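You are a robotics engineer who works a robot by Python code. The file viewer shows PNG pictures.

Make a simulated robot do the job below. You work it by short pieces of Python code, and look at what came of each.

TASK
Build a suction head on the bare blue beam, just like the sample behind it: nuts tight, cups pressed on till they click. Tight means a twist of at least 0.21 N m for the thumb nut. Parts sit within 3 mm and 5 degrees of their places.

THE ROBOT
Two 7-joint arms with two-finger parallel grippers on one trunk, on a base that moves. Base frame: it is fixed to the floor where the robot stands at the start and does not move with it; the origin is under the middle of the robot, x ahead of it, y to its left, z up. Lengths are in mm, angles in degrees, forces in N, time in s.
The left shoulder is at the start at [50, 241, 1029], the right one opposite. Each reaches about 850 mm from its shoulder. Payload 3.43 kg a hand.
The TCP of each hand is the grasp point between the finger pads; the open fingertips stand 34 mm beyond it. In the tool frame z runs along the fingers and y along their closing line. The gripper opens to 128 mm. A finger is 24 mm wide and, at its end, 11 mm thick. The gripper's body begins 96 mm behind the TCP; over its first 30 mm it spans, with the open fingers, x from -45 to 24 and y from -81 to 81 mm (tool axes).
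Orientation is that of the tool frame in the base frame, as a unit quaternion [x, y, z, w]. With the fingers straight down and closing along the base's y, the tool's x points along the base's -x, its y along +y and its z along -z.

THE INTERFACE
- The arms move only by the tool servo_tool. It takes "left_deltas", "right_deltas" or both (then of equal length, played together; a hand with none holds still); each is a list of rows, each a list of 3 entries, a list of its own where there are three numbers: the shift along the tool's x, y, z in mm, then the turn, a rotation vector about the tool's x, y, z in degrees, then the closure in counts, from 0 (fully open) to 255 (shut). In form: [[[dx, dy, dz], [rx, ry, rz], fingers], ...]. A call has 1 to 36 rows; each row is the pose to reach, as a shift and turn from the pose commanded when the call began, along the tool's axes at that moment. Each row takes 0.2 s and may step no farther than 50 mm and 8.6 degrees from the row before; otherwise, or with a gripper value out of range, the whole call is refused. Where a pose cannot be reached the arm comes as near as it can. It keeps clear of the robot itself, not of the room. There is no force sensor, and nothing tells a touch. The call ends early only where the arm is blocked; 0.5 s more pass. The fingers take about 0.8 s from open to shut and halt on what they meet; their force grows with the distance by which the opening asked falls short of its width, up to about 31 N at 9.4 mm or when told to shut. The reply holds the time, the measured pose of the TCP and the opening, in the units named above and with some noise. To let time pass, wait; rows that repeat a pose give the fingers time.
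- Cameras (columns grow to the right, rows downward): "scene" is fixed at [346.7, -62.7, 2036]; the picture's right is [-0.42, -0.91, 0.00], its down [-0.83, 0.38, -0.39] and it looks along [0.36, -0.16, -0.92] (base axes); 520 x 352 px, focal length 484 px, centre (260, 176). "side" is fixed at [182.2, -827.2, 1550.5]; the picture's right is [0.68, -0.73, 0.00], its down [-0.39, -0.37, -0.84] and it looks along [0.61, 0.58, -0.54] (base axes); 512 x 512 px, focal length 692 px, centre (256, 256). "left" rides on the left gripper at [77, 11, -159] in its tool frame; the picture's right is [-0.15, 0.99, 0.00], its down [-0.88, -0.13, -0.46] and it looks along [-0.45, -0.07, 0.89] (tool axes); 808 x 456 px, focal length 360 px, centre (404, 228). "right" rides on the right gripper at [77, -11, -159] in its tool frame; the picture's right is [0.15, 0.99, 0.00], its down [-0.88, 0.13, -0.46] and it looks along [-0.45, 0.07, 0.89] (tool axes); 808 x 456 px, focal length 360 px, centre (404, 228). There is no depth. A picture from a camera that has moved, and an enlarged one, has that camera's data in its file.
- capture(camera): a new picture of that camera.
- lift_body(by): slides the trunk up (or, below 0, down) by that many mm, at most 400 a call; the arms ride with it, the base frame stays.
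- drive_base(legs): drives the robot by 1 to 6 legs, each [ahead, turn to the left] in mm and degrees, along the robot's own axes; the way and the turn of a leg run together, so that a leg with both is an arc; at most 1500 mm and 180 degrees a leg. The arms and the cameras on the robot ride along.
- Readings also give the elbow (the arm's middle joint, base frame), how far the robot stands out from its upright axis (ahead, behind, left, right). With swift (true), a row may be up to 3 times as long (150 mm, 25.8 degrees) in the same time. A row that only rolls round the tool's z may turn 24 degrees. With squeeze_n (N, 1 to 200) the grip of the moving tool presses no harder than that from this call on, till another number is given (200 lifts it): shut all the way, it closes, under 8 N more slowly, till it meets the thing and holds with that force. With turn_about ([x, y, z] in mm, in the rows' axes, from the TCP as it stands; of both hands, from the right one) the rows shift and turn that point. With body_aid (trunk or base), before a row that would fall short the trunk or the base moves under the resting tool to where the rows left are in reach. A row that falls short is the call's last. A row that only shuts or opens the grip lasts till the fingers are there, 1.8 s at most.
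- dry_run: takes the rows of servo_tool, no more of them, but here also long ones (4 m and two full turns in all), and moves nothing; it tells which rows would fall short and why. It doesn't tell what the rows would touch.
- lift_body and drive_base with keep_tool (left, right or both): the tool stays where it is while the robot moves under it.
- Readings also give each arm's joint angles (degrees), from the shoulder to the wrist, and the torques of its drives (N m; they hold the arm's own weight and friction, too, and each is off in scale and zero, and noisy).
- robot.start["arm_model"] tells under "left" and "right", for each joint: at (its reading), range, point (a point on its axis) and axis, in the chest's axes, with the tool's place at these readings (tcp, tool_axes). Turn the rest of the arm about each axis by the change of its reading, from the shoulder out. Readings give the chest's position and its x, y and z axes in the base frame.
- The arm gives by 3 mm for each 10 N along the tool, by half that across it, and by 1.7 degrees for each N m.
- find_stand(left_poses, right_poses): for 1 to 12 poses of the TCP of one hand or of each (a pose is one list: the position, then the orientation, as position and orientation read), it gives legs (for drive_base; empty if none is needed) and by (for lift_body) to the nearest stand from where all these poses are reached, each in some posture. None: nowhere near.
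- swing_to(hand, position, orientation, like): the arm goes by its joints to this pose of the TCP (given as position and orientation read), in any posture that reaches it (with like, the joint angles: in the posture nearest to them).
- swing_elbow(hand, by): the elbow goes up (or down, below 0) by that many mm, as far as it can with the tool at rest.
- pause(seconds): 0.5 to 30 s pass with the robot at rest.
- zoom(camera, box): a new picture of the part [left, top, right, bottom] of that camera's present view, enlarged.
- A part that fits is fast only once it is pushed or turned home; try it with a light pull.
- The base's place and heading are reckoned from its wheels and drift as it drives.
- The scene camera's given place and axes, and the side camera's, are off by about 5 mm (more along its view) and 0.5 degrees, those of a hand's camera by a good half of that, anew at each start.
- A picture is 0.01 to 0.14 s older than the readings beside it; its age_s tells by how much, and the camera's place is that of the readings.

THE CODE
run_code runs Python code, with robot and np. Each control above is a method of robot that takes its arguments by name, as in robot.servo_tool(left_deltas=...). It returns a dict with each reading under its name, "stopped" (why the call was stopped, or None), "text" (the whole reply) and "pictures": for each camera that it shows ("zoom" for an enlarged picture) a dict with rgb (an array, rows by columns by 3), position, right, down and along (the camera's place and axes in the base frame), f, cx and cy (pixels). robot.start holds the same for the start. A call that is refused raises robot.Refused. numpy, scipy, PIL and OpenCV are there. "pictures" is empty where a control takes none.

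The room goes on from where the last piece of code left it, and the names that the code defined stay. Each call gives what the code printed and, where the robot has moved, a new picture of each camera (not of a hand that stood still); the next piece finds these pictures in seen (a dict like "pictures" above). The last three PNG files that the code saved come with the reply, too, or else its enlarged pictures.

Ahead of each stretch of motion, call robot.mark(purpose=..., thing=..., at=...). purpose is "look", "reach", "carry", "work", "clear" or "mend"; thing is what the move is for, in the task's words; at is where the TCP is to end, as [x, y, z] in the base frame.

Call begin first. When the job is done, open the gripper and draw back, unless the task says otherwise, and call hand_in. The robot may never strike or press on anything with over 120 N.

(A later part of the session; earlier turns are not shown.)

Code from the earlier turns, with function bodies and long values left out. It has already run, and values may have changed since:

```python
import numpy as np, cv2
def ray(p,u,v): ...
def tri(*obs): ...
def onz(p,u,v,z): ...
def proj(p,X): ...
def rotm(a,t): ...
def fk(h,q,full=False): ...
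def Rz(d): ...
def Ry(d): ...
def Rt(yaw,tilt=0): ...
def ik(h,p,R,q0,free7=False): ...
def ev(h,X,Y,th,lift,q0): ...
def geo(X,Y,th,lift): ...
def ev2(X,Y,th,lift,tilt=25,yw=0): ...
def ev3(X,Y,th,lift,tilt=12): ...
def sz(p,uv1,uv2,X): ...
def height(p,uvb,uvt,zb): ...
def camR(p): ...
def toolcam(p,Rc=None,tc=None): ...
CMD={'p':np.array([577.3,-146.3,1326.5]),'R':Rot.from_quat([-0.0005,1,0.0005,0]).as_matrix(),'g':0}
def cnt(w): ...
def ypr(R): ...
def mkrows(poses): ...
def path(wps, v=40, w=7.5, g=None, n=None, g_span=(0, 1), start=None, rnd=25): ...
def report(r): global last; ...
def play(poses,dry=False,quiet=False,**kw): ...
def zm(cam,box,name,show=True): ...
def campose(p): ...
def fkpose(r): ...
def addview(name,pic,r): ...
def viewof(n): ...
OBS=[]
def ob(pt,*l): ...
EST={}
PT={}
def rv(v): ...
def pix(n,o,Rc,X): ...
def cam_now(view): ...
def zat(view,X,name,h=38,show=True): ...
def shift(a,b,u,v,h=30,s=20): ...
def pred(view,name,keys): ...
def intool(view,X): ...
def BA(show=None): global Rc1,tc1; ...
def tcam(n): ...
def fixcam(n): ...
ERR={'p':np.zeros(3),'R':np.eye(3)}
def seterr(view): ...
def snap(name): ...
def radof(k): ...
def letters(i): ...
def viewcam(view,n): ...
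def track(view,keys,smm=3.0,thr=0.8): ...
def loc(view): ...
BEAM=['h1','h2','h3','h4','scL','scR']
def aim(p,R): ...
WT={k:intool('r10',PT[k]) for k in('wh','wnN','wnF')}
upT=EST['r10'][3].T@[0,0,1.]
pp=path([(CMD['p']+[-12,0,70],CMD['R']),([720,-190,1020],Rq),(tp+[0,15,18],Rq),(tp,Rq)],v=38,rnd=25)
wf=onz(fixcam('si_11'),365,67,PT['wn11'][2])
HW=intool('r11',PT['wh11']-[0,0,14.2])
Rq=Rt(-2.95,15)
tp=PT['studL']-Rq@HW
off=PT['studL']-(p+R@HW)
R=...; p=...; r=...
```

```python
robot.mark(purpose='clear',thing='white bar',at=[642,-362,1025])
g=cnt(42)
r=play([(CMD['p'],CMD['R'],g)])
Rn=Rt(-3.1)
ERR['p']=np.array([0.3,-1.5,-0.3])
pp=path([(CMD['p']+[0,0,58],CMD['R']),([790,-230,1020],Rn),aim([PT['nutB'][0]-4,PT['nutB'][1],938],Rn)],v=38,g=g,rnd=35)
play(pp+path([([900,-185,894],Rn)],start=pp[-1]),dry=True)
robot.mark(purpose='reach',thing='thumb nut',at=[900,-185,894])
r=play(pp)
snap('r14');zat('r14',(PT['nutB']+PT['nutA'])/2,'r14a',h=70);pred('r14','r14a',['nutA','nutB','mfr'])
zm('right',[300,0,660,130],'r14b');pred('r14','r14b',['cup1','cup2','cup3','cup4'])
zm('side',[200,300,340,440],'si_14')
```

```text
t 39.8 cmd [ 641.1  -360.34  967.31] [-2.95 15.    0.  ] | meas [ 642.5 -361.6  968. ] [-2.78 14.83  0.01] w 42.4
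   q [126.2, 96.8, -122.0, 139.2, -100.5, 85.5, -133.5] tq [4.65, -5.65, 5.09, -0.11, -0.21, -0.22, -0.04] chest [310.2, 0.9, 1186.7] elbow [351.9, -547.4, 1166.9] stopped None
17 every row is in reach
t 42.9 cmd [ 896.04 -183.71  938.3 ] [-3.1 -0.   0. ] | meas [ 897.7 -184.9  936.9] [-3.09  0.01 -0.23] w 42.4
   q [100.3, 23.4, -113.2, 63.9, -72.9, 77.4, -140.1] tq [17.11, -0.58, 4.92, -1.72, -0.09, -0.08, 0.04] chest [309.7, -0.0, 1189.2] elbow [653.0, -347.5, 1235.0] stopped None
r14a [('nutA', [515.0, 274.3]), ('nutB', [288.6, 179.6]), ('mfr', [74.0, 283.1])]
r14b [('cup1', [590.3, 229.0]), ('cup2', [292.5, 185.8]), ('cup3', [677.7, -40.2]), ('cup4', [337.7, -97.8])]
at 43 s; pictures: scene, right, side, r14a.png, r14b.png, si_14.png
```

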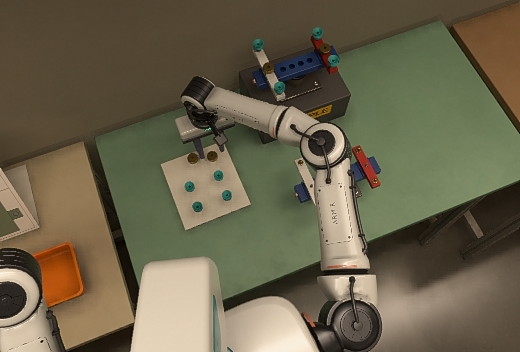

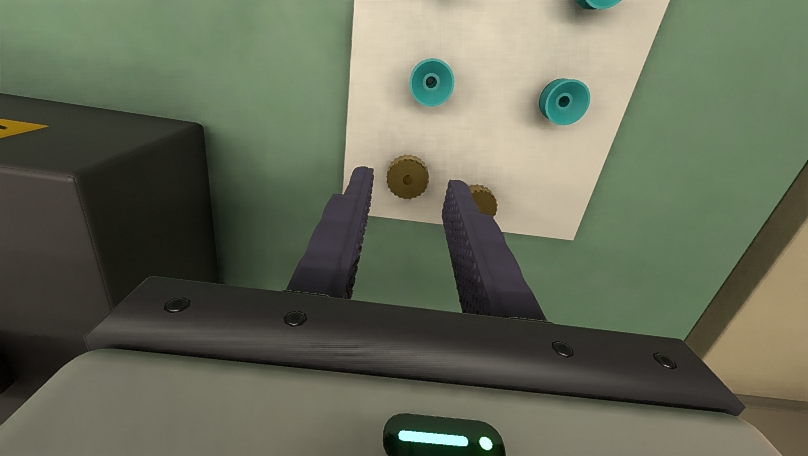

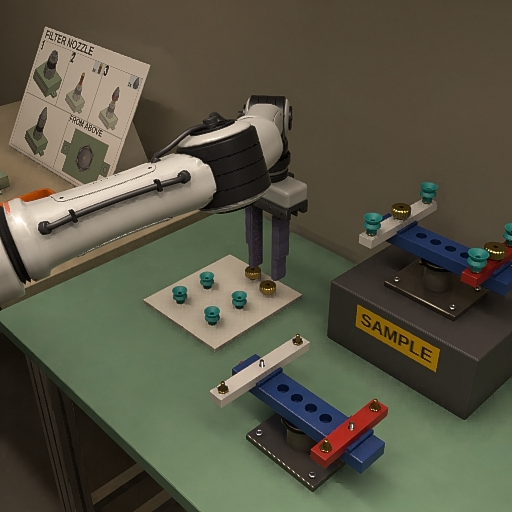

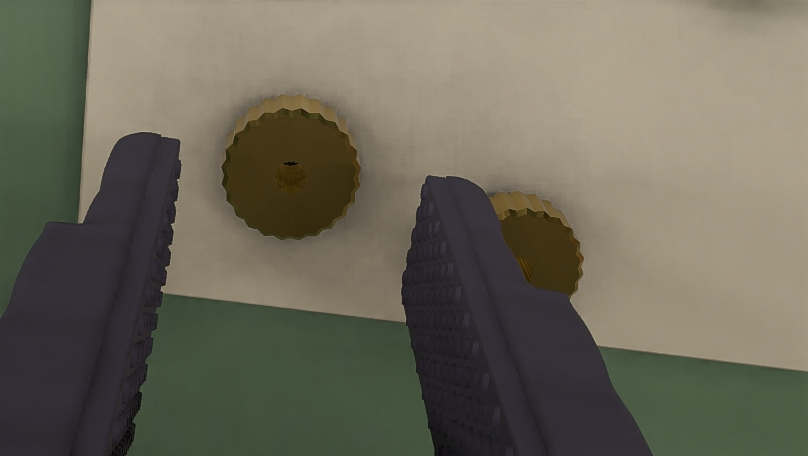

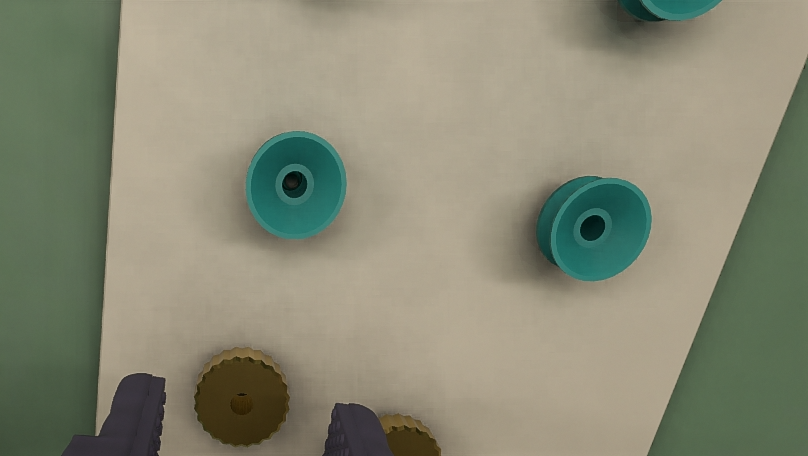

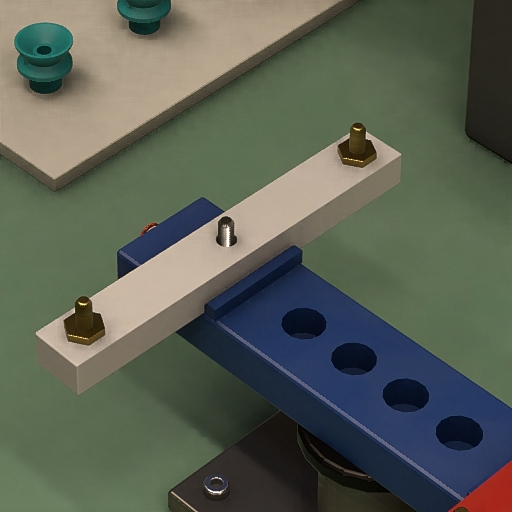

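```python
ob('nutB',('r14a',290.7,177.3));ob('cup2',('r14b',294.5,184.5));ob('cup1',('r14b',592.7,227.8))
zm('right',[500,180,640,260],'r14c',False);pred('r14','r14c',['mfl'])
track('r14',['mfl'])
BA(show=['r14','nutB','nutA','cup2'])
seterr('r14')
tp=PT['nutB']+[0,0,20.0]
r=play(path([aim(tp,Rn)],v=16))
snap('r15');track('r15',['cup1','cup2','mfl','nutB']);p,R=loc('r15');seterr('r15')
zat('r15',PT['nutB'],'r15a',h=45);pred('r15','r15a',['nutB']);print(intool('r15',PT['nutB']))
zm('side',[225,240,305,320],'si_15')
```

```text
r14c [('mfl', [412.8, 343.4])]
r14 [('mfl', [-1.16, 1.67], 0.98)]
rms 0.42 ext [ 0.21 -3.17 -3.67  0.03 -0.22 -0.18] fing [0.04 0.54 0.01] side [ 4.68  3.81 -0.17  0.01  0.26 -0.24]
r14 [ 897.2  -184.93  937.2 ] [-3.18  0.07 -0.19] [ 0.34 -0.48 -0.21 -0.05 -0.03 -0.15]
cup2 [ 838.49 -177.71  875.38] [0.39 0.34 0.51]
nutA [ 916.51 -135.3   873.58] [0.46 0.4  0.57]
nutB [ 900.08 -185.27  873.55] [0.43 0.36 0.56]
err [ 1.16 -1.22 -1.1 ] [-0.19 -0.06 -0.08]
t 44.2 cmd [ 898.92 -184.06  894.65] [-3.1 -0.   0. ] | meas [ 899.6 -186.7  894.5] [-2.86  0.23 -0.11] w 42.4
   q [97.0, 22.3, -116.0, 62.3, -73.0, 72.7, -140.8] tq [16.84, -0.41, 5.01, -1.67, -0.07, -0.05, 0.05] chest [310.8, 0.0, 1187.7] elbow [656.3, -341.3, 1214.6] stopped None
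r15 [('cup1', [0.11, -1.12], 0.98), ('cup2', [0.26, -1.01], 0.98), ('mfl', [-0.3, -0.59], 0.98), ('nutB', 'no', 0.47)]
r15 [ 898.88 -186.04  894.76] [-3.17  0.21 -0.18] n 3 rms 0.66
err [-0.05 -1.99  0.1 ] [-0.19 -0.2  -0.07]
r15a [('nutB', [404.2, 228.0])]
[-1.08  0.9  21.21]
at 44 s; pictures: scene, right, side, r15a.png, si_15.png
```

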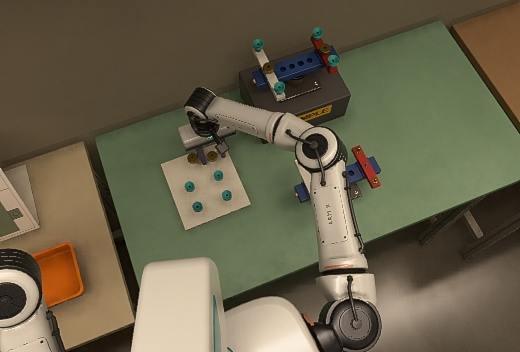

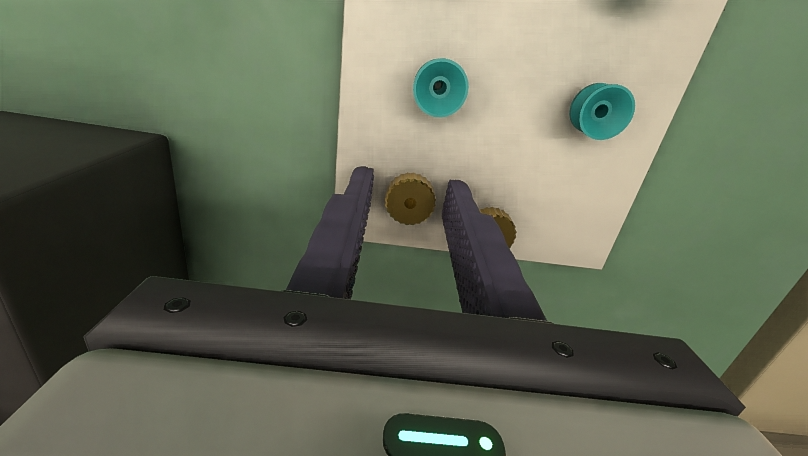

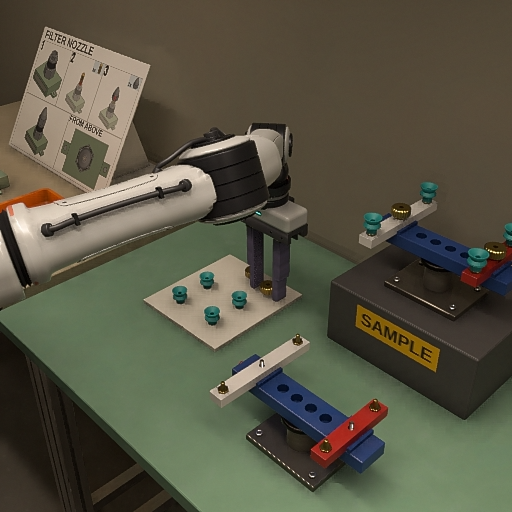

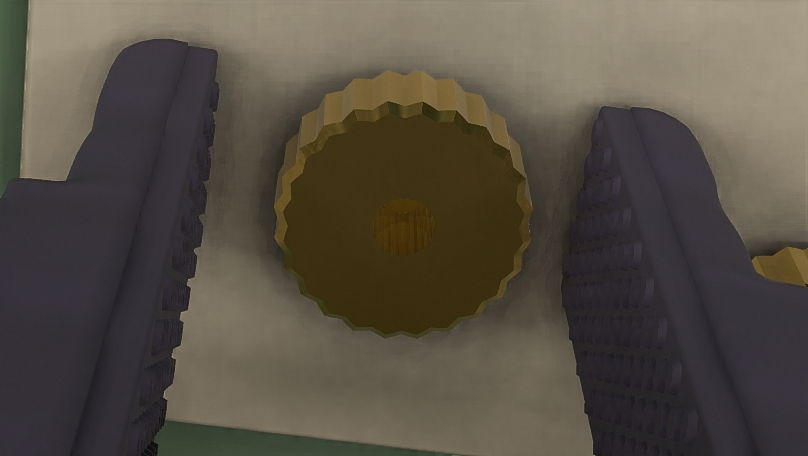

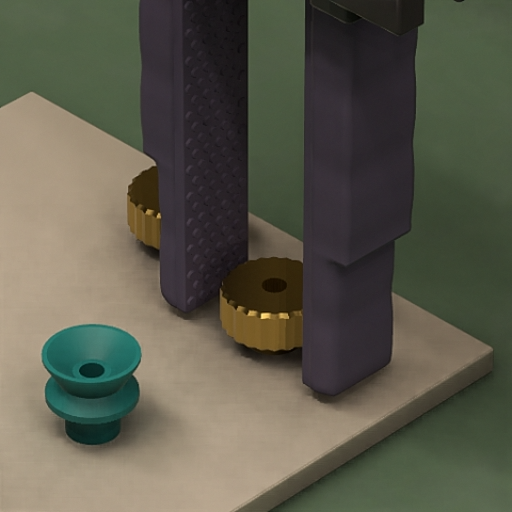

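```python
pa,_=aim(PT['nutB']+[0,0,20.2],Rn)
r=play([(pa,Rn,CMD['g']),(pa,Rn,CMD['g']),(pa,Rn,255)])
snap('r16');track('r16',['cup1','cup2','mfl']);p,R=loc('r16');seterr('r16')
zat('r16',PT['nutB'],'r16a',h=45);print(intool('r16',PT['nutB']));NZ=intool('r16',PT['nutB'])[2]
Rs=Rt(-4)
tp=PT['studR']+[0,0,NZ+18.3+12]-[1.2,-0.8,1.0]
pp=path([(CMD['p']+[-5,0,60],Rn),([790,-270,1030],Rn),(tp+[4,25,22],Rs),(tp,Rs)],v=38,rnd=30)
play(pp,dry=True)
if 25<r['right_grip_width']<31:
    robot.mark(purpose='carry',thing='thumb nut',at=list(tp-[0,0,13]))
    r=play(pp);snap('r17');track('r17',BEAM);p,R=loc('r17');seterr('r17')
    zm('right',[300,110,520,270],'r17a');pred('r17','r17a',['studR','RF']);zm('side',[305,375,395,465],'si_17')
```

```text
t 45.3 cmd [ 900.13 -183.29  893.65] [-3.1 -0.   0. ] | meas [ 901.3 -185.2  893.8] [-3.09  0.23 -0.11] w 26.6
   q [96.7, 21.9, -115.9, 61.5, -73.0, 72.8, -141.0] tq [16.7, -1.3, 5.16, -2.33, 0.08, 0.11, -0.04] chest [310.9, 0.1, 1187.7] elbow [654.7, -339.1, 1214.2] stopped None
r16 [('cup1', [0.44, -0.33], 0.98), ('cup2', [0.53, -0.58], 0.98), ('mfl', [0.37, 0.18], 0.98)]
r16 [ 900.62 -185.36  893.56] [-3.24  0.18 -0.21] n 3 rms 0.60
err [ 0.49 -2.08 -0.08] [-0.22 -0.17 -0.14]
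[ 0.61  0.13 20.01]
15 every row is in reach
t 48.7 cmd [ 678.92 -514.05  998.67] [-4. -0.  0.] | meas [ 680.3 -514.7  999.2] [-4.13 -0.22 -0.35] w 26.6
   q [123.3, 89.2, -115.4, 99.9, -88.4, 98.0, -165.0] tq [6.62, -7.22, 6.4, 0.05, -0.09, -0.02, 0.05] chest [309.2, 1.5, 1188.9] elbow [384.4, -551.0, 1191.5] stopped None
r17 [('h1', [-0.32, -0.26], 0.99), ('h2', [-0.24, -0.14], 0.99), ('h3', [-0.35, -0.18], 0.99), ('h4', [-0.38, -0.16], 0.96), ('scL', [-0.17, -0.4], 0.92), ('scR', [-0.25, -0.24], 0.82)]
r17 [ 680.28 -514.05  998.83] [-4.04 -0.3  -0.27] n 6 rms 0.30
err [1.36 0.01 0.17] [-0.25  0.31 -0.04]
r17a [('studR', [397.6, 210.1]), ('RF', [371.7, 395.5])]
at 49 s; pictures: scene, right, side, r16a.png, r17a.png, si_17.png
```

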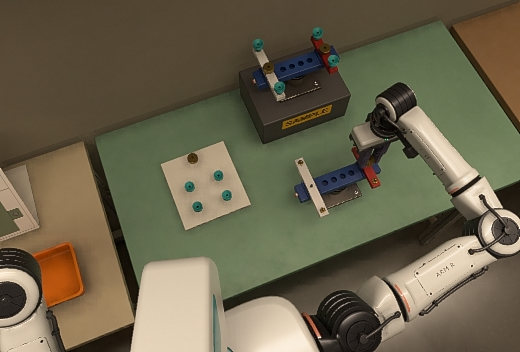

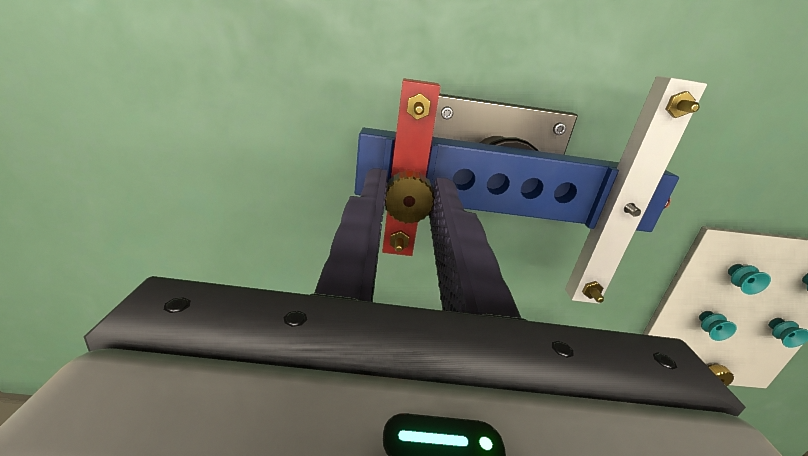

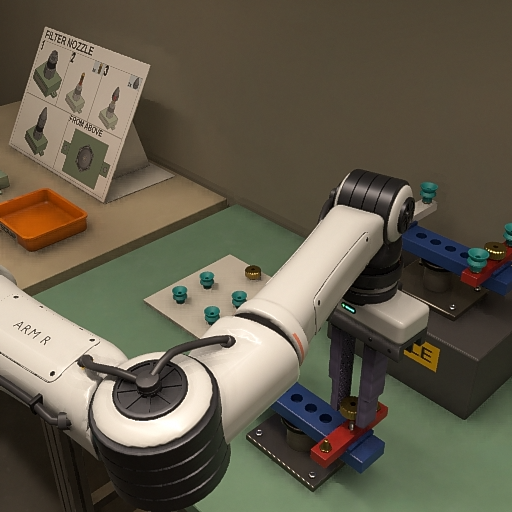

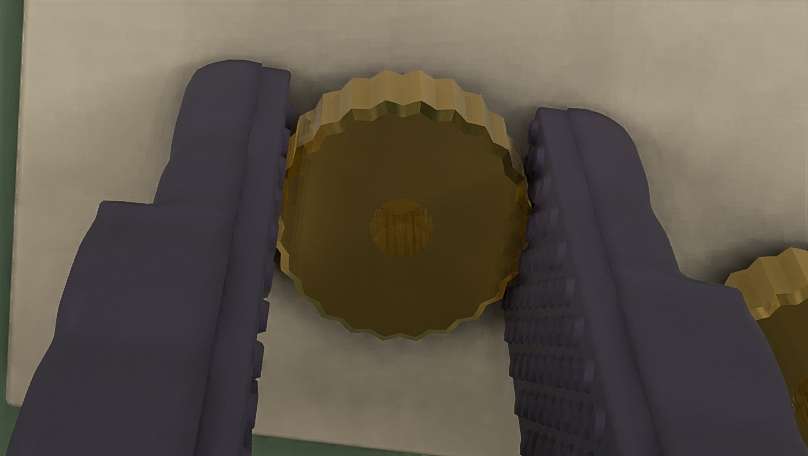

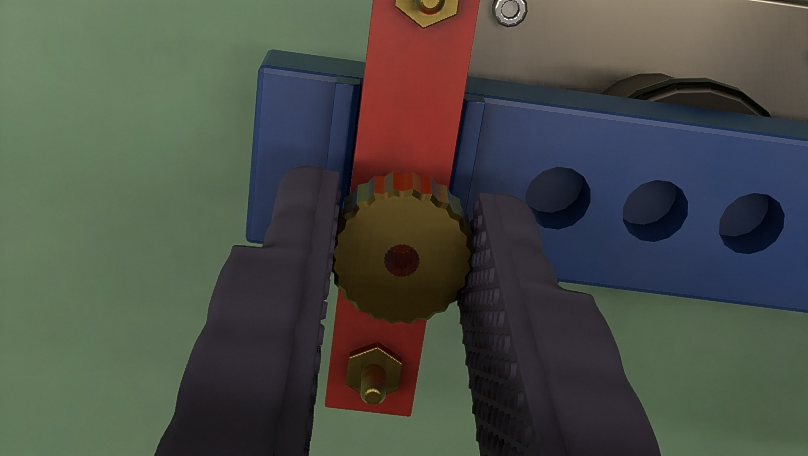

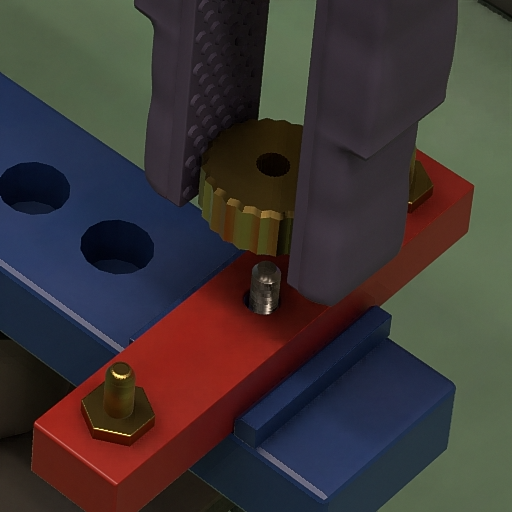

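```python
x,e=tri((fixcam('r17a'),401.5,260),(fixcam('si_17'),273,164.5));print(x,e,intool('r17',x),onz(tcam('r17a'),401.5,260,20.0))
print('stud - nut top',PT['studR']-x, proj(fixcam('si_17'),PT['studR']))
# heights on the sample: nut top above bar top
for n,top,cup in(('S1',(339.5,125),(132,201)),('S2',(393,181),(268,229))):
    pass
c=fixcam('si_9');print('bar top z via nipple',PT['RF'])
print('nut height on mat',PT['nutB'][2]-PT['mfr'][2],PT['mfr'][2])
```

```text
[ 679.34 -514.36  979.35] [0.06836948707812558, 0.06836948707791639] [ 0.82 -0.29 19.49] [ 0.66 -0.21 20.  ]
stud - nut top [  0.78  -0.49 -29.99] [266.23 269.64]
bar top z via nipple [ 724.39 -517.29  954.63]
nut height on mat 17.51073098845245 856.040362176084
at 49 s; pictures: none, as the robot has not moved
```

```python
NT=np.array([0.8,-0.25,19.6]);NB=NT+[0,0,18]
tp=PT['studR']-Rs@NB;print(tp)
r=play(path([aim(tp+[0,0,3],Rs),aim(tp-[0,0,2.0],Rs)],v=5,rnd=1));snap('r18');track('r18',BEAM);p,R=loc('r18')
print('stud - nut bottom',PT['studR']-(p+R@NB),'cmd',CMD['p'])
zm('right',[300,110,520,270],'r18a');zm('side',[305,375,395,465],'si_18')
```

```text
[ 680.94 -514.66  986.96]
t 49.9 cmd [ 679.58 -514.67  984.79] [-4. -0.  0.] | meas [ 681.  -514.7  985.7] [-4.13 -0.1  -0.35] w 26.6
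   q [121.9, 89.6, -116.1, 100.1, -89.0, 95.9, -165.2] tq [5.43, -6.62, 6.07, 0.09, -0.08, 0.11, 0.0] chest [309.2, 1.6, 1188.9] elbow [385.2, -550.4, 1192.4] stopped None
r18 [('h1', [-0.04, -0.24], 0.99), ('h2', [0.01, -0.14], 0.99), ('h3', [-0.09, -0.14], 0.99), ('h4', [-0.12, -0.1], 0.97), ('scL', [0.25, -0.34], 0.91), ('scR', [0.16, -0.1], 0.82)]
r18 [ 680.12 -514.68  986.24] [-4.04 -0.27 -0.27] n 6 rms 0.30
stud - nut bottom [1.01 0.18 0.71] cmd [ 679.58 -514.67  984.79]
at 50 s; pictures: scene, right, side, r18a.png, si_18.png
```

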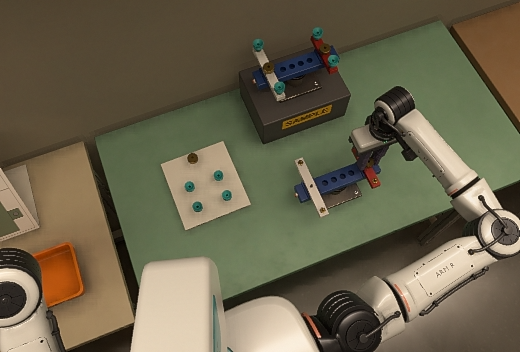

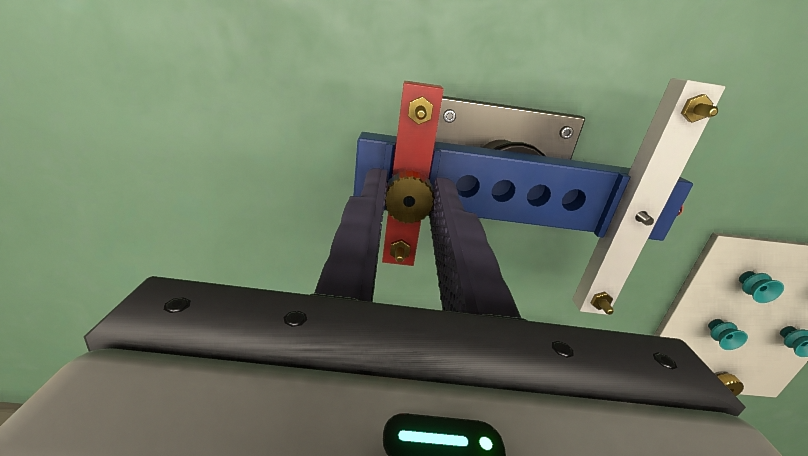

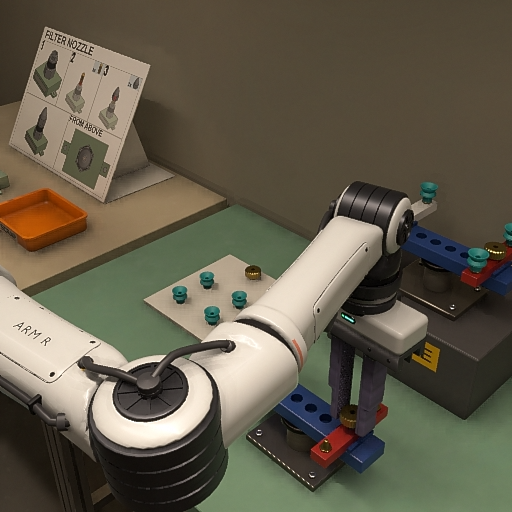

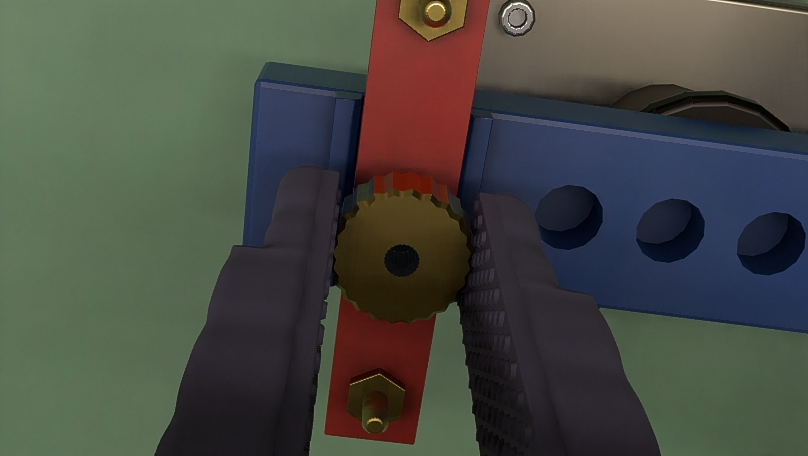

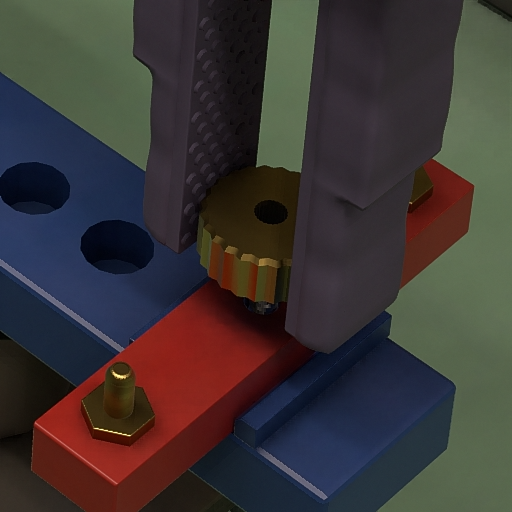

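```python
def roll(total,step,dz=0,about=(0,0,0),g=None,pre=None,ease=True):
    # turn about the tool z through 'about'; pre = world shift applied first
    g=CMD['g'] if g is None else g
    p0=CMD['p']+(0 if pre is None else np.array(pre));Ra=CMD['R'];ab=np.array(about,float);C=p0+Ra@ab
    n=int(np.ceil(abs(total)/step))+(1 if ease else 0)
    sp=np.ones(n)
    if ease and n>2: sp[0]=sp[-1]=.5
    s=np.cumsum(sp)/sp.sum();out=[]
    for t in s:
        R=Ra@rv([0,0,total*t]);out.append((C-R@ab+[0,0,dz*t],R,g))
    return out
robot.mark(purpose='work',thing='thumb nut',at=[681,-514.7,985])
pre=np.array([1.0,0.1,-0.5])
pp=[(CMD['p']+pre,CMD['R'],255)]*2+roll(90,8.5,dz=-0.3,about=(0.8,-0.25,0),pre=pre)
r=play(pp);snap('r19');track('r19',BEAM);p,R=loc('r19')
print('stud - nut bottom',PT['studR']-(p+R@NB),'cmd',CMD['p'])
zm('right',[300,110,520,270],'r19a');zm('side',[305,375,395,465],'si_19')
```

```text
t 53.0 cmd [ 679.96 -515.58  983.99] [-94.  -0.   0.] | meas [ 680.5 -517.2  985. ] [-93.65  -0.16  -0.17] w 26.6
   q [115.0, 89.7, -109.4, 99.4, -88.6, 95.7, -76.3] tq [6.56, -5.32, 7.2, -1.37, -0.84, -0.24, 0.03] chest [309.0, 1.8, 1188.9] elbow [385.2, -550.4, 1192.4] stopped None
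r19 [('h2', 'no', 0.73), ('h3', 'no', 0.69), ('h4', 'no', 0.73), ('scR', 'no', 0.76)]
r19 [ 679.84 -516.03  984.94] [-93.66  -0.29  -0.25] n 0 rms 0.00
stud - nut bottom [0.63 0.16 2.01] cmd [ 679.96 -515.58  983.99]
at 53 s; pictures: scene, right, side, r19a.png, si_19.png
```

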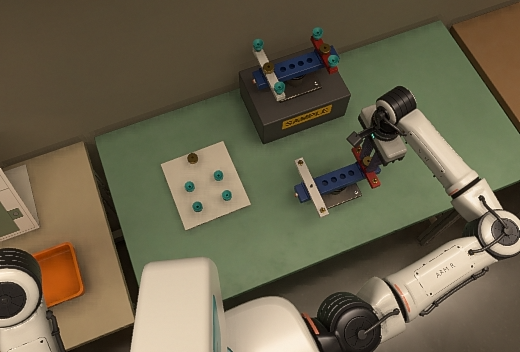

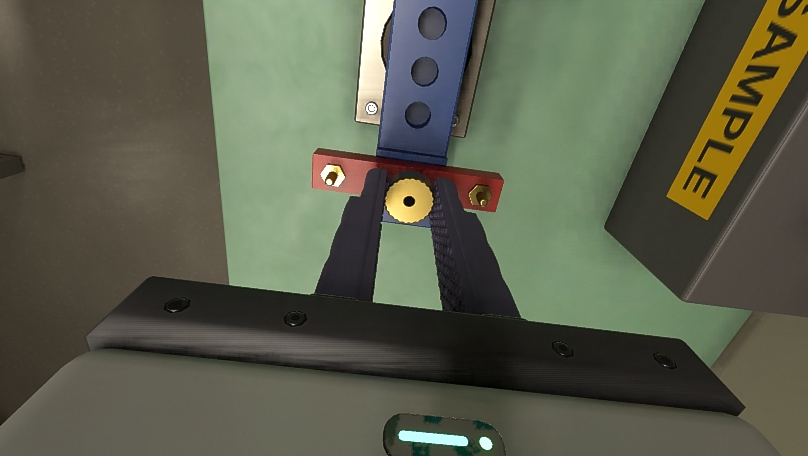

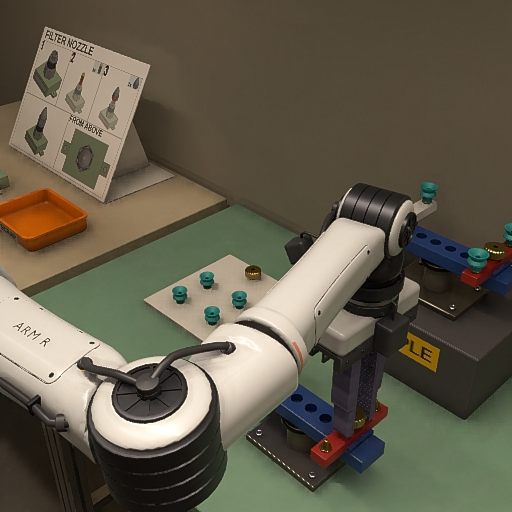

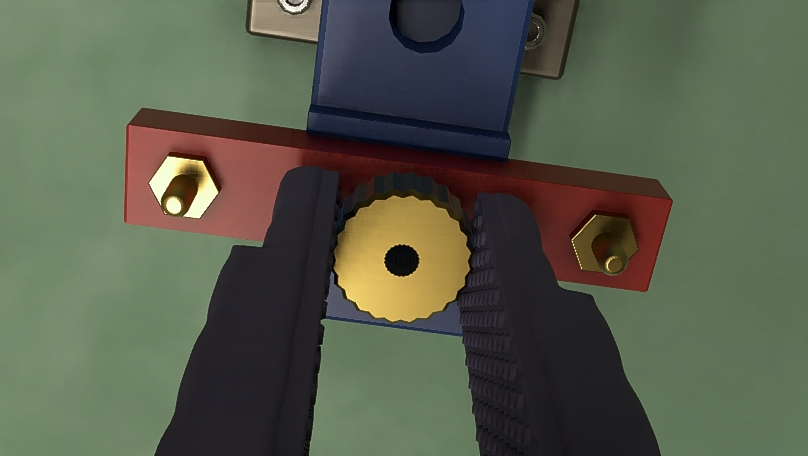

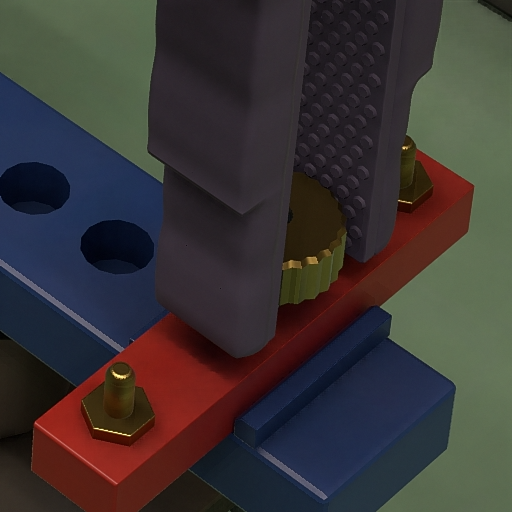

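```python
ob('RF',('r19a',614,265),('r18a',374.5,425),('r17a',373,397));ob('RN',('r19a',174.5,205),('r18a',435,12),('si_19',120,371))
zm('right',[330,0,520,140],'r19b');pred('r19','r19b',['h2','h3','h4','scR'])
pp=roll(240,22,dz=-0.8,about=(0.8,-0.25,0))
try: r=play(pp)
except robot.Refused as e:
    print('refused',e)
snap('r20')
zm('right',[300,110,520,270],'r20a');zm('side',[305,375,395,465],'si_20')
```

```text
r19b [('h2', [429.9, 78.9]), ('h3', [405.8, 236.3]), ('h4', [384.1, 377.1]), ('scR', [232.4, 355.8])]
t 55.8 cmd [ 680.37 -514.19  983.19] [26. -0.  0.] | meas [ 681.9 -515.3  982.3] [25.88 -0.22  0.05] w 26.6
   q [99.0, 89.4, -93.6, 99.8, -89.0, 95.6, 164.7] tq [6.66, -2.97, 7.21, -1.03, -0.47, -0.5, 0.03] chest [309.0, 1.7, 1188.9] elbow [385.8, -548.8, 1190.5] stopped None
at 56 s; pictures: scene, right, side, r19b.png, r20a.png, si_20.png
```

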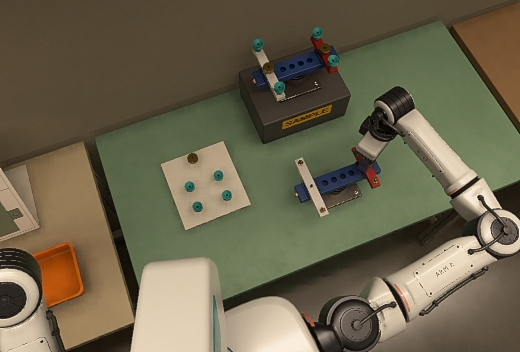

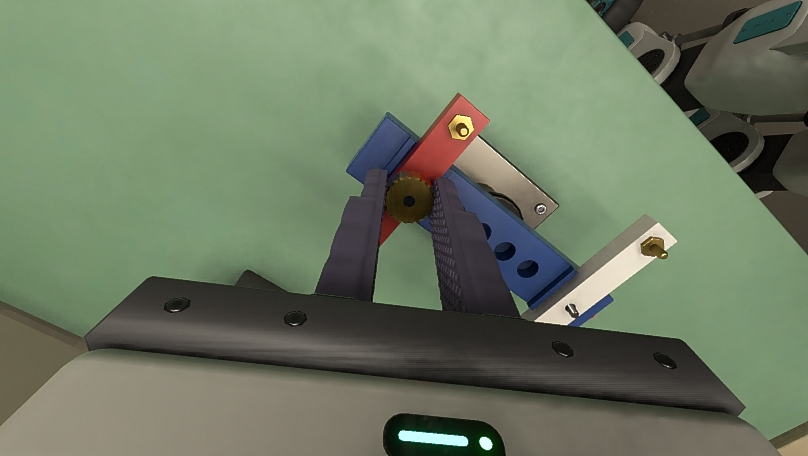

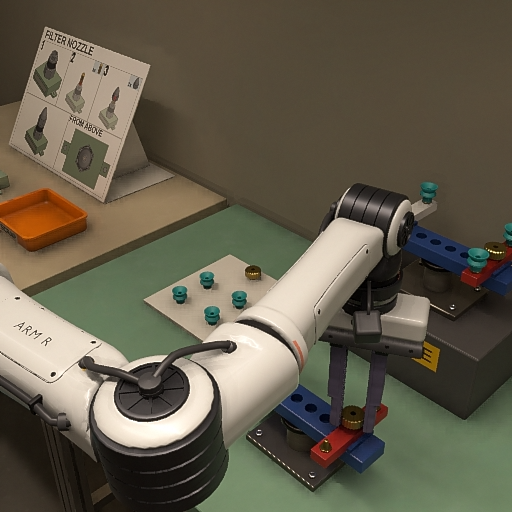

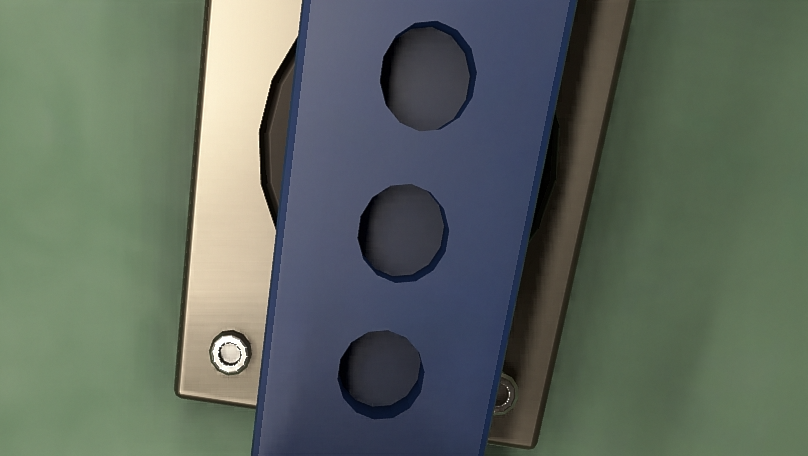

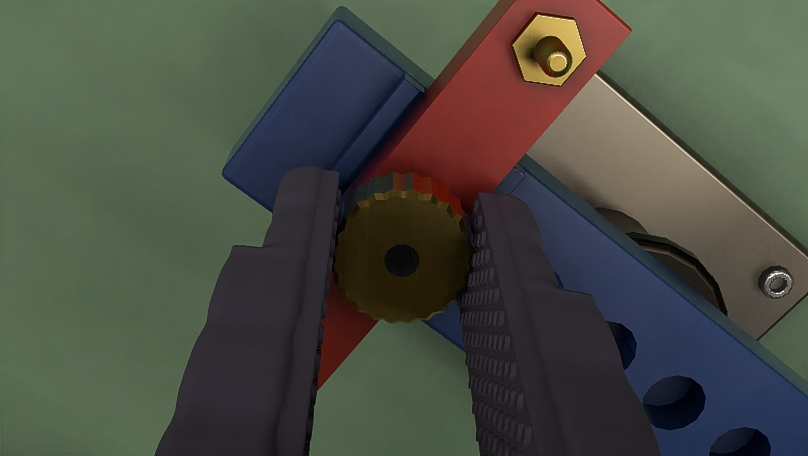

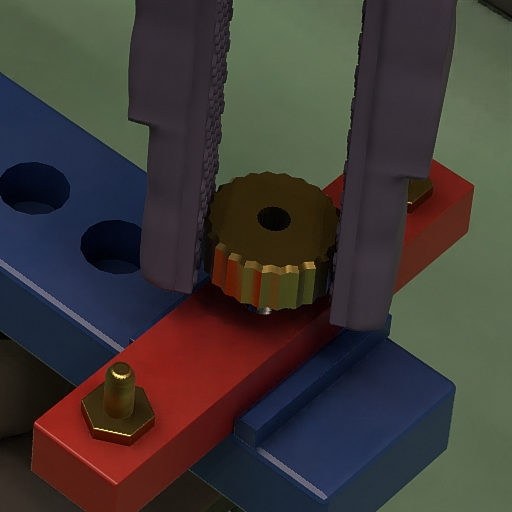

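```python
ob('h2',('r19b',428,76));ob('h3',('r19b',403,233));ob('h4',('r19b',381,374.5));ob('scR',('r19b',230,353))
ob('RN',('r20a',558,62));ob('scL',('r20a',777,283));ob('h2',('r20a',674,402.5))
BA(show=['r18','r19','r20','studR','RF','RN'])
def onaxis(cam,u,v,xy):
    o,d=ray(cam,u,v);t=((np.array(xy)[:2]-o[:2])@d[:2])/(d[:2]@d[:2]);x=o+t*d
    return x[2],float(np.cross(d[:2]/np.linalg.norm(d[:2]),x[:2]-np.array(xy)[:2]))
for v,n,uv in(('r18','si_18',(270.5,212)),('r20','si_20',(274,218.5))):
    x,e=tri((fixcam(v+'a'),401.5,260),(fixcam(n),*uv));print(v,x,e,intool(v,x),onaxis(fixcam(n),*uv,PT['studR']))
print('r19',EST['r19'][2]+EST['r19'][3]@NT)
```

```text
rms 0.43 ext [ 0.23 -3.16 -3.55  0.   -0.22 -0.16] fing [0.04 0.51 0.04] side [ 4.52  4.37 -0.95  0.01  0.23 -0.27]
r18 [ 679.96 -514.6   986.15] [-4.11 -0.22 -0.3 ] [-0.16  0.02  0.33  0.01  0.05 -0.04]
r19 [ 680.31 -516.32  985.19] [-93.58  -0.26  -0.24] [ 0.47 -0.29  0.24 -0.03 -0.01  0.07]
r20 [ 680.84 -514.65  983.25] [26.35 -0.4   0.11] [-0.43 -0.39  0.08  0.03  0.1   0.4 ]
RF [ 724.12 -517.12  954.75] [0.36 0.29 0.51]
RN [ 634.42 -512.14  954.5 ] [0.32 0.3  0.49]
studR [ 680.04 -514.73  949.29] [0.32 0.29 0.45]
r18 [ 679.05 -514.88  966.57] [0.07979783607833048, 0.0797978360783369] [ 0.81 -0.24 19.59] (np.float64(965.6807562431841), 0.32675479566963556)
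r20 [ 679.63 -515.56  964.8 ] [0.021474832455990397, 0.021474832455892587] [ 1.36 -0.31 18.46] (np.float64(964.0017499246328), -0.5013293630937962)
r19 [ 680.03 -515.41  965.59]
at 56 s; pictures: none, as the robot has not moved
```

```python
GO=cnt(37)
def stroke(center,back,fwd,dz,step=23.5,zshift=0,squeeze=None):
    # open, roll back, shut, turn clockwise
    p0=CMD['p'].copy();Ra=CMD['R'];out=[(p0,Ra,GO)]
    n=int(np.ceil(back/23.9));pc=np.array([center[0],center[1],p0[2]+zshift])
    for i in range(1,n+1): out.append((p0+(pc-p0)*i/n,Ra@rv([0,0,-back*i/n]),GO))
    Rb=out[-1][1];out.append((pc,Rb,GO));out.append((pc,Rb,255))
    n=int(np.ceil(fwd/step))+1;sp=np.ones(n);sp[0]=sp[-1]=.5
    for t in np.cumsum(sp)/sp.sum(): out.append((pc+[0,0,dz*t],Rb@rv([0,0,fwd*t]),255))
    return out
pp=stroke((679.6,-514.5),330,330,-1.2);print(len(pp))
r=play(pp);snap('r21')
zm('right',[300,110,520,270],'r21a');zm('side',[305,375,395,465],'si_21')
d=shift('si_20','si_21',274,218,h=22,s=14);print(d,onaxis(fixcam('si_21'),274+d[0],218.5+d[1],PT['studR']))
```

```text
33
t 63.9 cmd [ 679.6  -514.5   981.99] [26. -0.  0.] | meas [ 680.6 -515.5  982.2] [25.9   0.03  0.11] w 26.1
   q [68.1, 90.0, -62.7, 100.1, -88.9, 95.2, 164.4] tq [6.29, 5.37, 6.35, -0.62, -0.59, 0.13, 0.06] chest [309.3, 1.8, 1188.9] elbow [382.8, -551.3, 1190.8] stopped None
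[-3.11 10.29] (np.float64(961.006133821617), -0.09094673680302275)
at 64 s; pictures: scene, side, r21a.png, si_21.png
```

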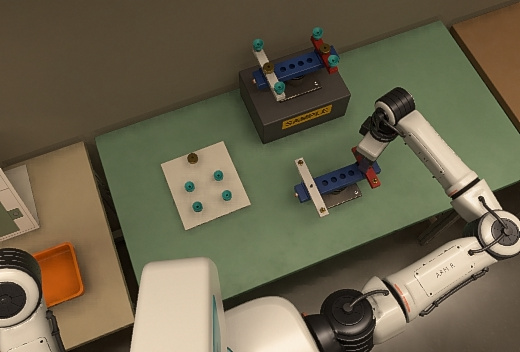

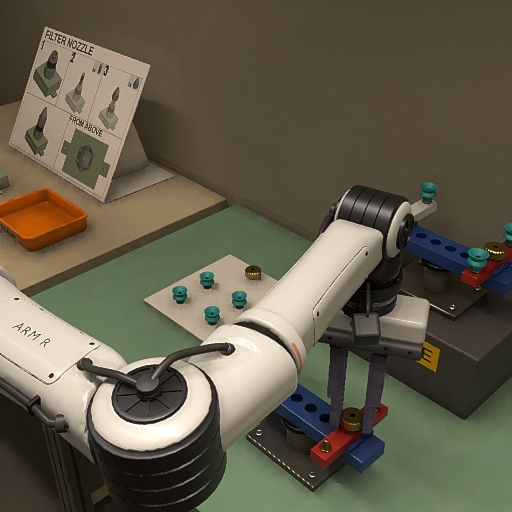

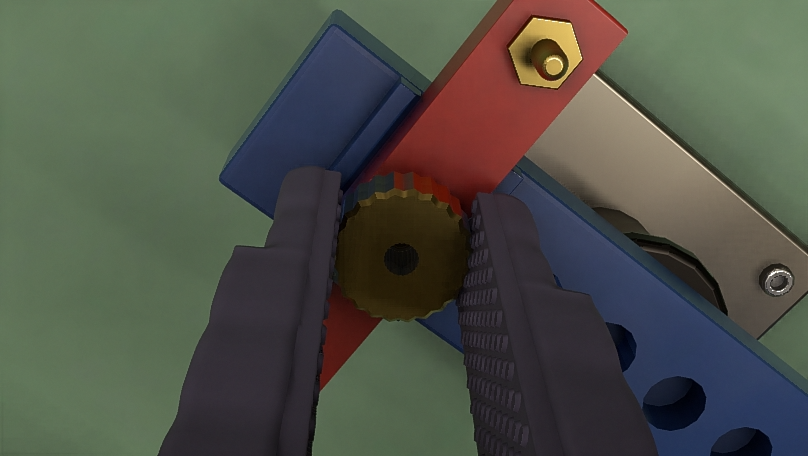

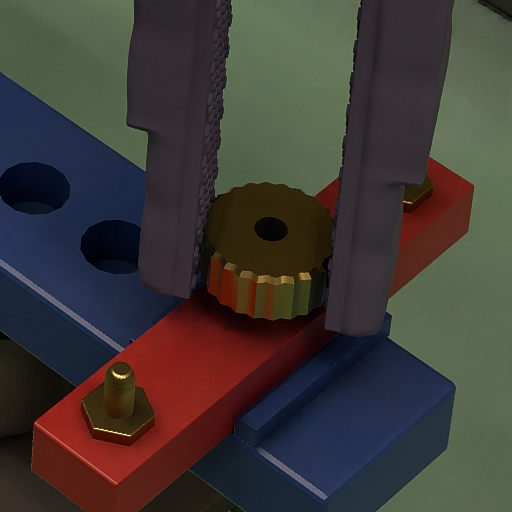

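```python
x,e=tri((fixcam('r20a'),401.5,260),(fixcam('si_20'),274,218.5));print(x)
pp=stroke((679.6,-514.5),330,150,-1.0,zshift=-1.3,step=19)
r=play(pp);snap('r22')
zm('right',[300,110,520,270],'r22a');zm('side',[305,375,395,465],'si_22')
d=shift('si_21','si_22',271,229,h=22,s=14);print(d,onaxis(fixcam('si_22'),270.9+d[0],228.8+d[1],PT['studR']))
```

```text
[ 679.63 -515.56  964.8 ]
t 70.2 cmd [ 679.6  -514.5   979.69] [-154.   -0.    0.] | meas [ 679.8 -515.7  981.1] [-154.46   -0.14   -0.09] w 26.2
   q [53.6, 89.9, -48.5, 100.0, -89.0, 95.1, -15.4] tq [5.72, 7.56, 6.23, -1.0, -1.0, -0.19, 0.06] chest [309.2, 2.0, 1189.1] elbow [383.9, -547.9, 1190.1] stopped None
[-0.07  1.61] (np.float64(960.5481420763346), -0.11238306609295179)
at 70 s; pictures: scene, right, side, r22a.png, si_22.png
```

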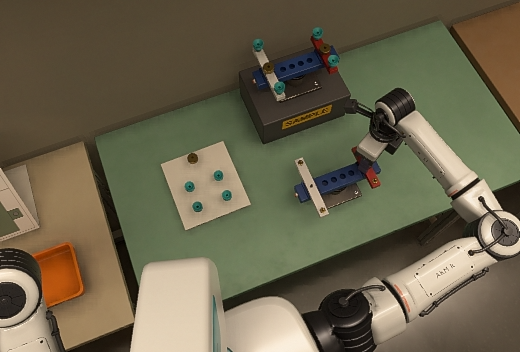

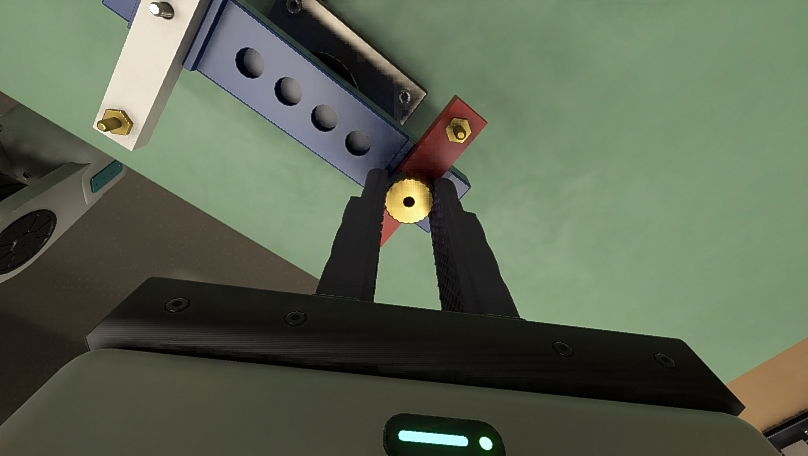

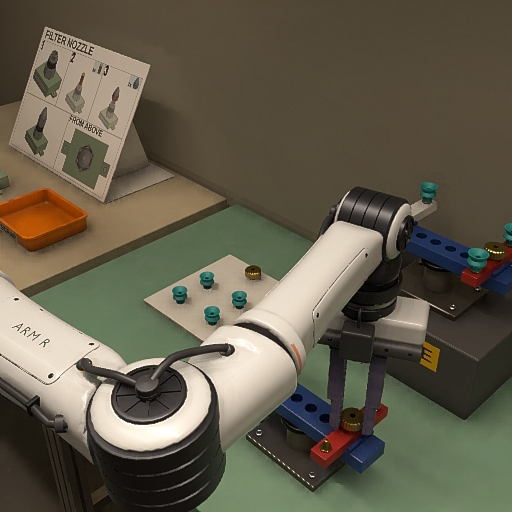

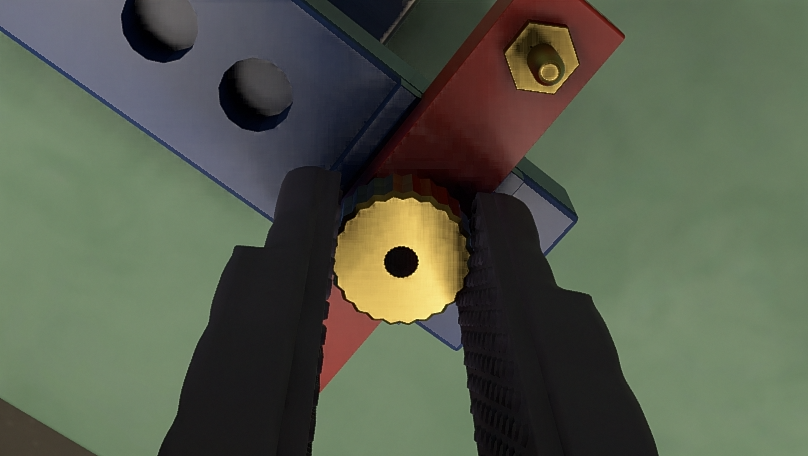

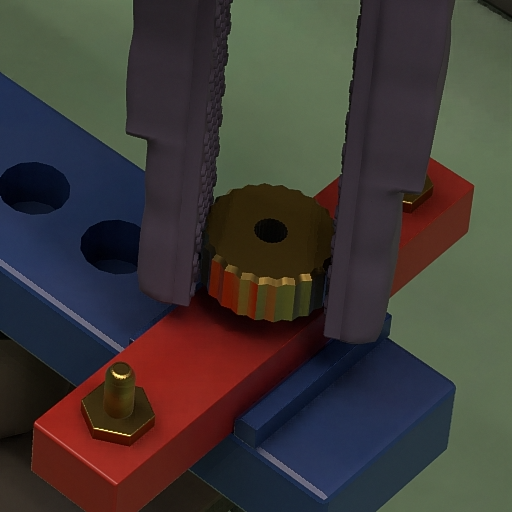

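```python
r=play(roll(180,23.5,dz=-0.3));snap('r23')
zm('side',[305,375,395,465],'si_23')
d=shift('si_21','si_23',271,229,h=22,s=14);print(d,onaxis(fixcam('si_23'),270.9+d[0],228.8+d[1],PT['studR']))
```

```text
t 72.3 cmd [ 679.6  -514.5   979.39] [26. -0.  0.] | meas [ 680.1 -515.5  980.6] [25.77  0.11 -0.03] w 25.9
   q [49.5, 89.9, -44.5, 100.2, -89.1, 94.9, 164.7] tq [6.26, 8.18, 6.77, -1.13, -0.99, 0.02, 0.06] chest [309.3, 1.9, 1189.1] elbow [383.9, -547.9, 1190.1] stopped None
[-0.34  3.23] (np.float64(960.0854647659028), -0.091438446300181)
at 72 s; pictures: scene, right, side, si_23.png
```

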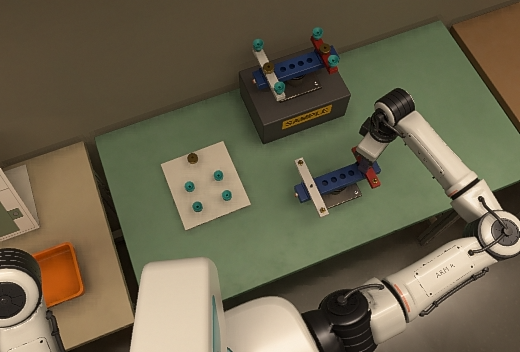

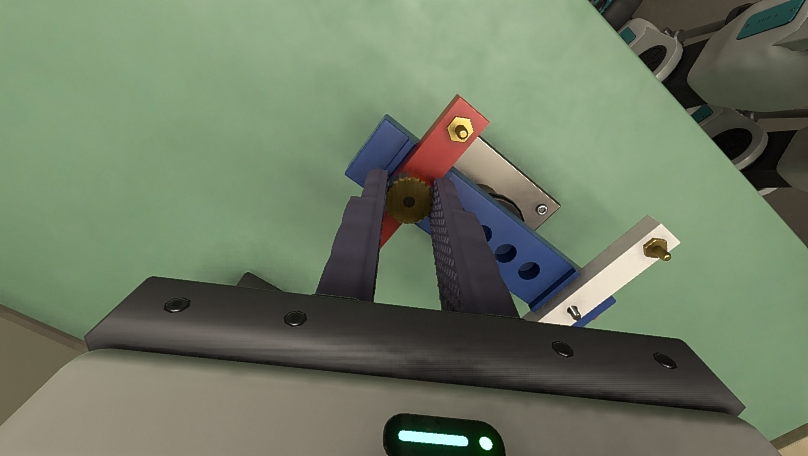

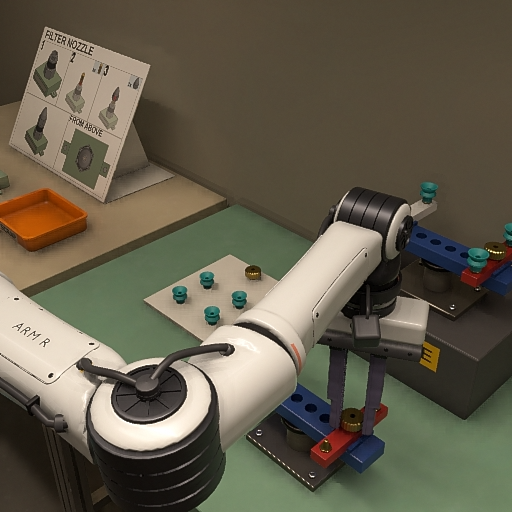

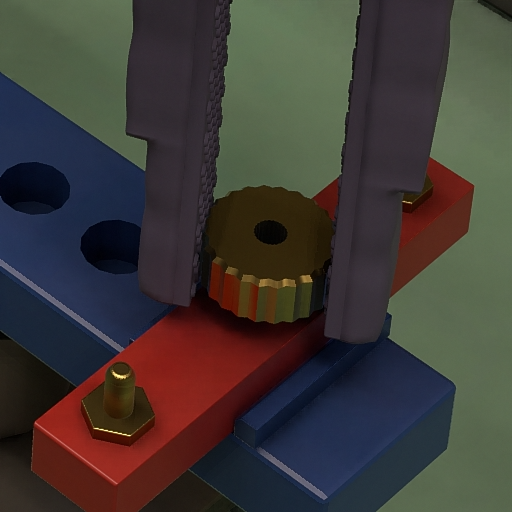

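```python
def t7(r): return r['right_joint torques'][6]
r=play(stroke((679.6,-514.5),330,240,-0.6,zshift=0.2))
for i in range(2):
    if t7(r)>0.15: break
    r=play(roll(45,23,dz=-0.12,ease=False))
snap('r24');zm('side',[305,375,395,465],'si_24')
d=shift('si_21','si_24',271,229,h=22,s=14);print(d,onaxis(fixcam('si_24'),270.9+d[0],228.8+d[1],PT['studR']))
```

```text
t 79.4 cmd [ 679.6  -514.5   978.99] [116.  -0.   0.] | meas [ 679.3 -515.3  979.9] [116.09   0.29   0.18] w 26.6
   q [39.7, 89.8, -34.8, 99.9, -89.0, 95.0, 74.2] tq [6.36, 9.73, 6.73, -1.43, -0.81, -0.12, 0.06] chest [309.4, 1.9, 1189.1] elbow [383.9, -547.9, 1190.1] stopped None
t 80.1 cmd [ 679.6  -514.5   978.87] [71. -0.  0.] | meas [ 679.4 -515.3  979.8] [70.78  0.25 -0.04] w 26.5
   q [39.0, 89.9, -34.2, 100.1, -89.0, 94.7, 119.5] tq [5.95, 10.4, 6.52, -1.19, -0.85, -0.08, 0.08] chest [309.4, 1.8, 1189.1] elbow [383.9, -547.9, 1190.1] stopped None
t 80.9 cmd [ 679.6  -514.5   978.75] [26. -0.  0.] | meas [ 679.5 -515.4  979.6] [25.88  0.05  0.22] w 26.5
   q [38.5, 89.8, -33.6, 100.0, -89.1, 94.9, 164.5] tq [6.09, 10.48, 6.44, -1.16, -0.71, -0.16, 0.05] chest [309.4, 1.9, 1189.1] elbow [383.9, -547.9, 1190.1] stopped None
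[-0.67  6.56] (np.float64(959.1371238352785), -0.09431237389076552)
at 81 s; pictures: scene, side, si_24.png
```

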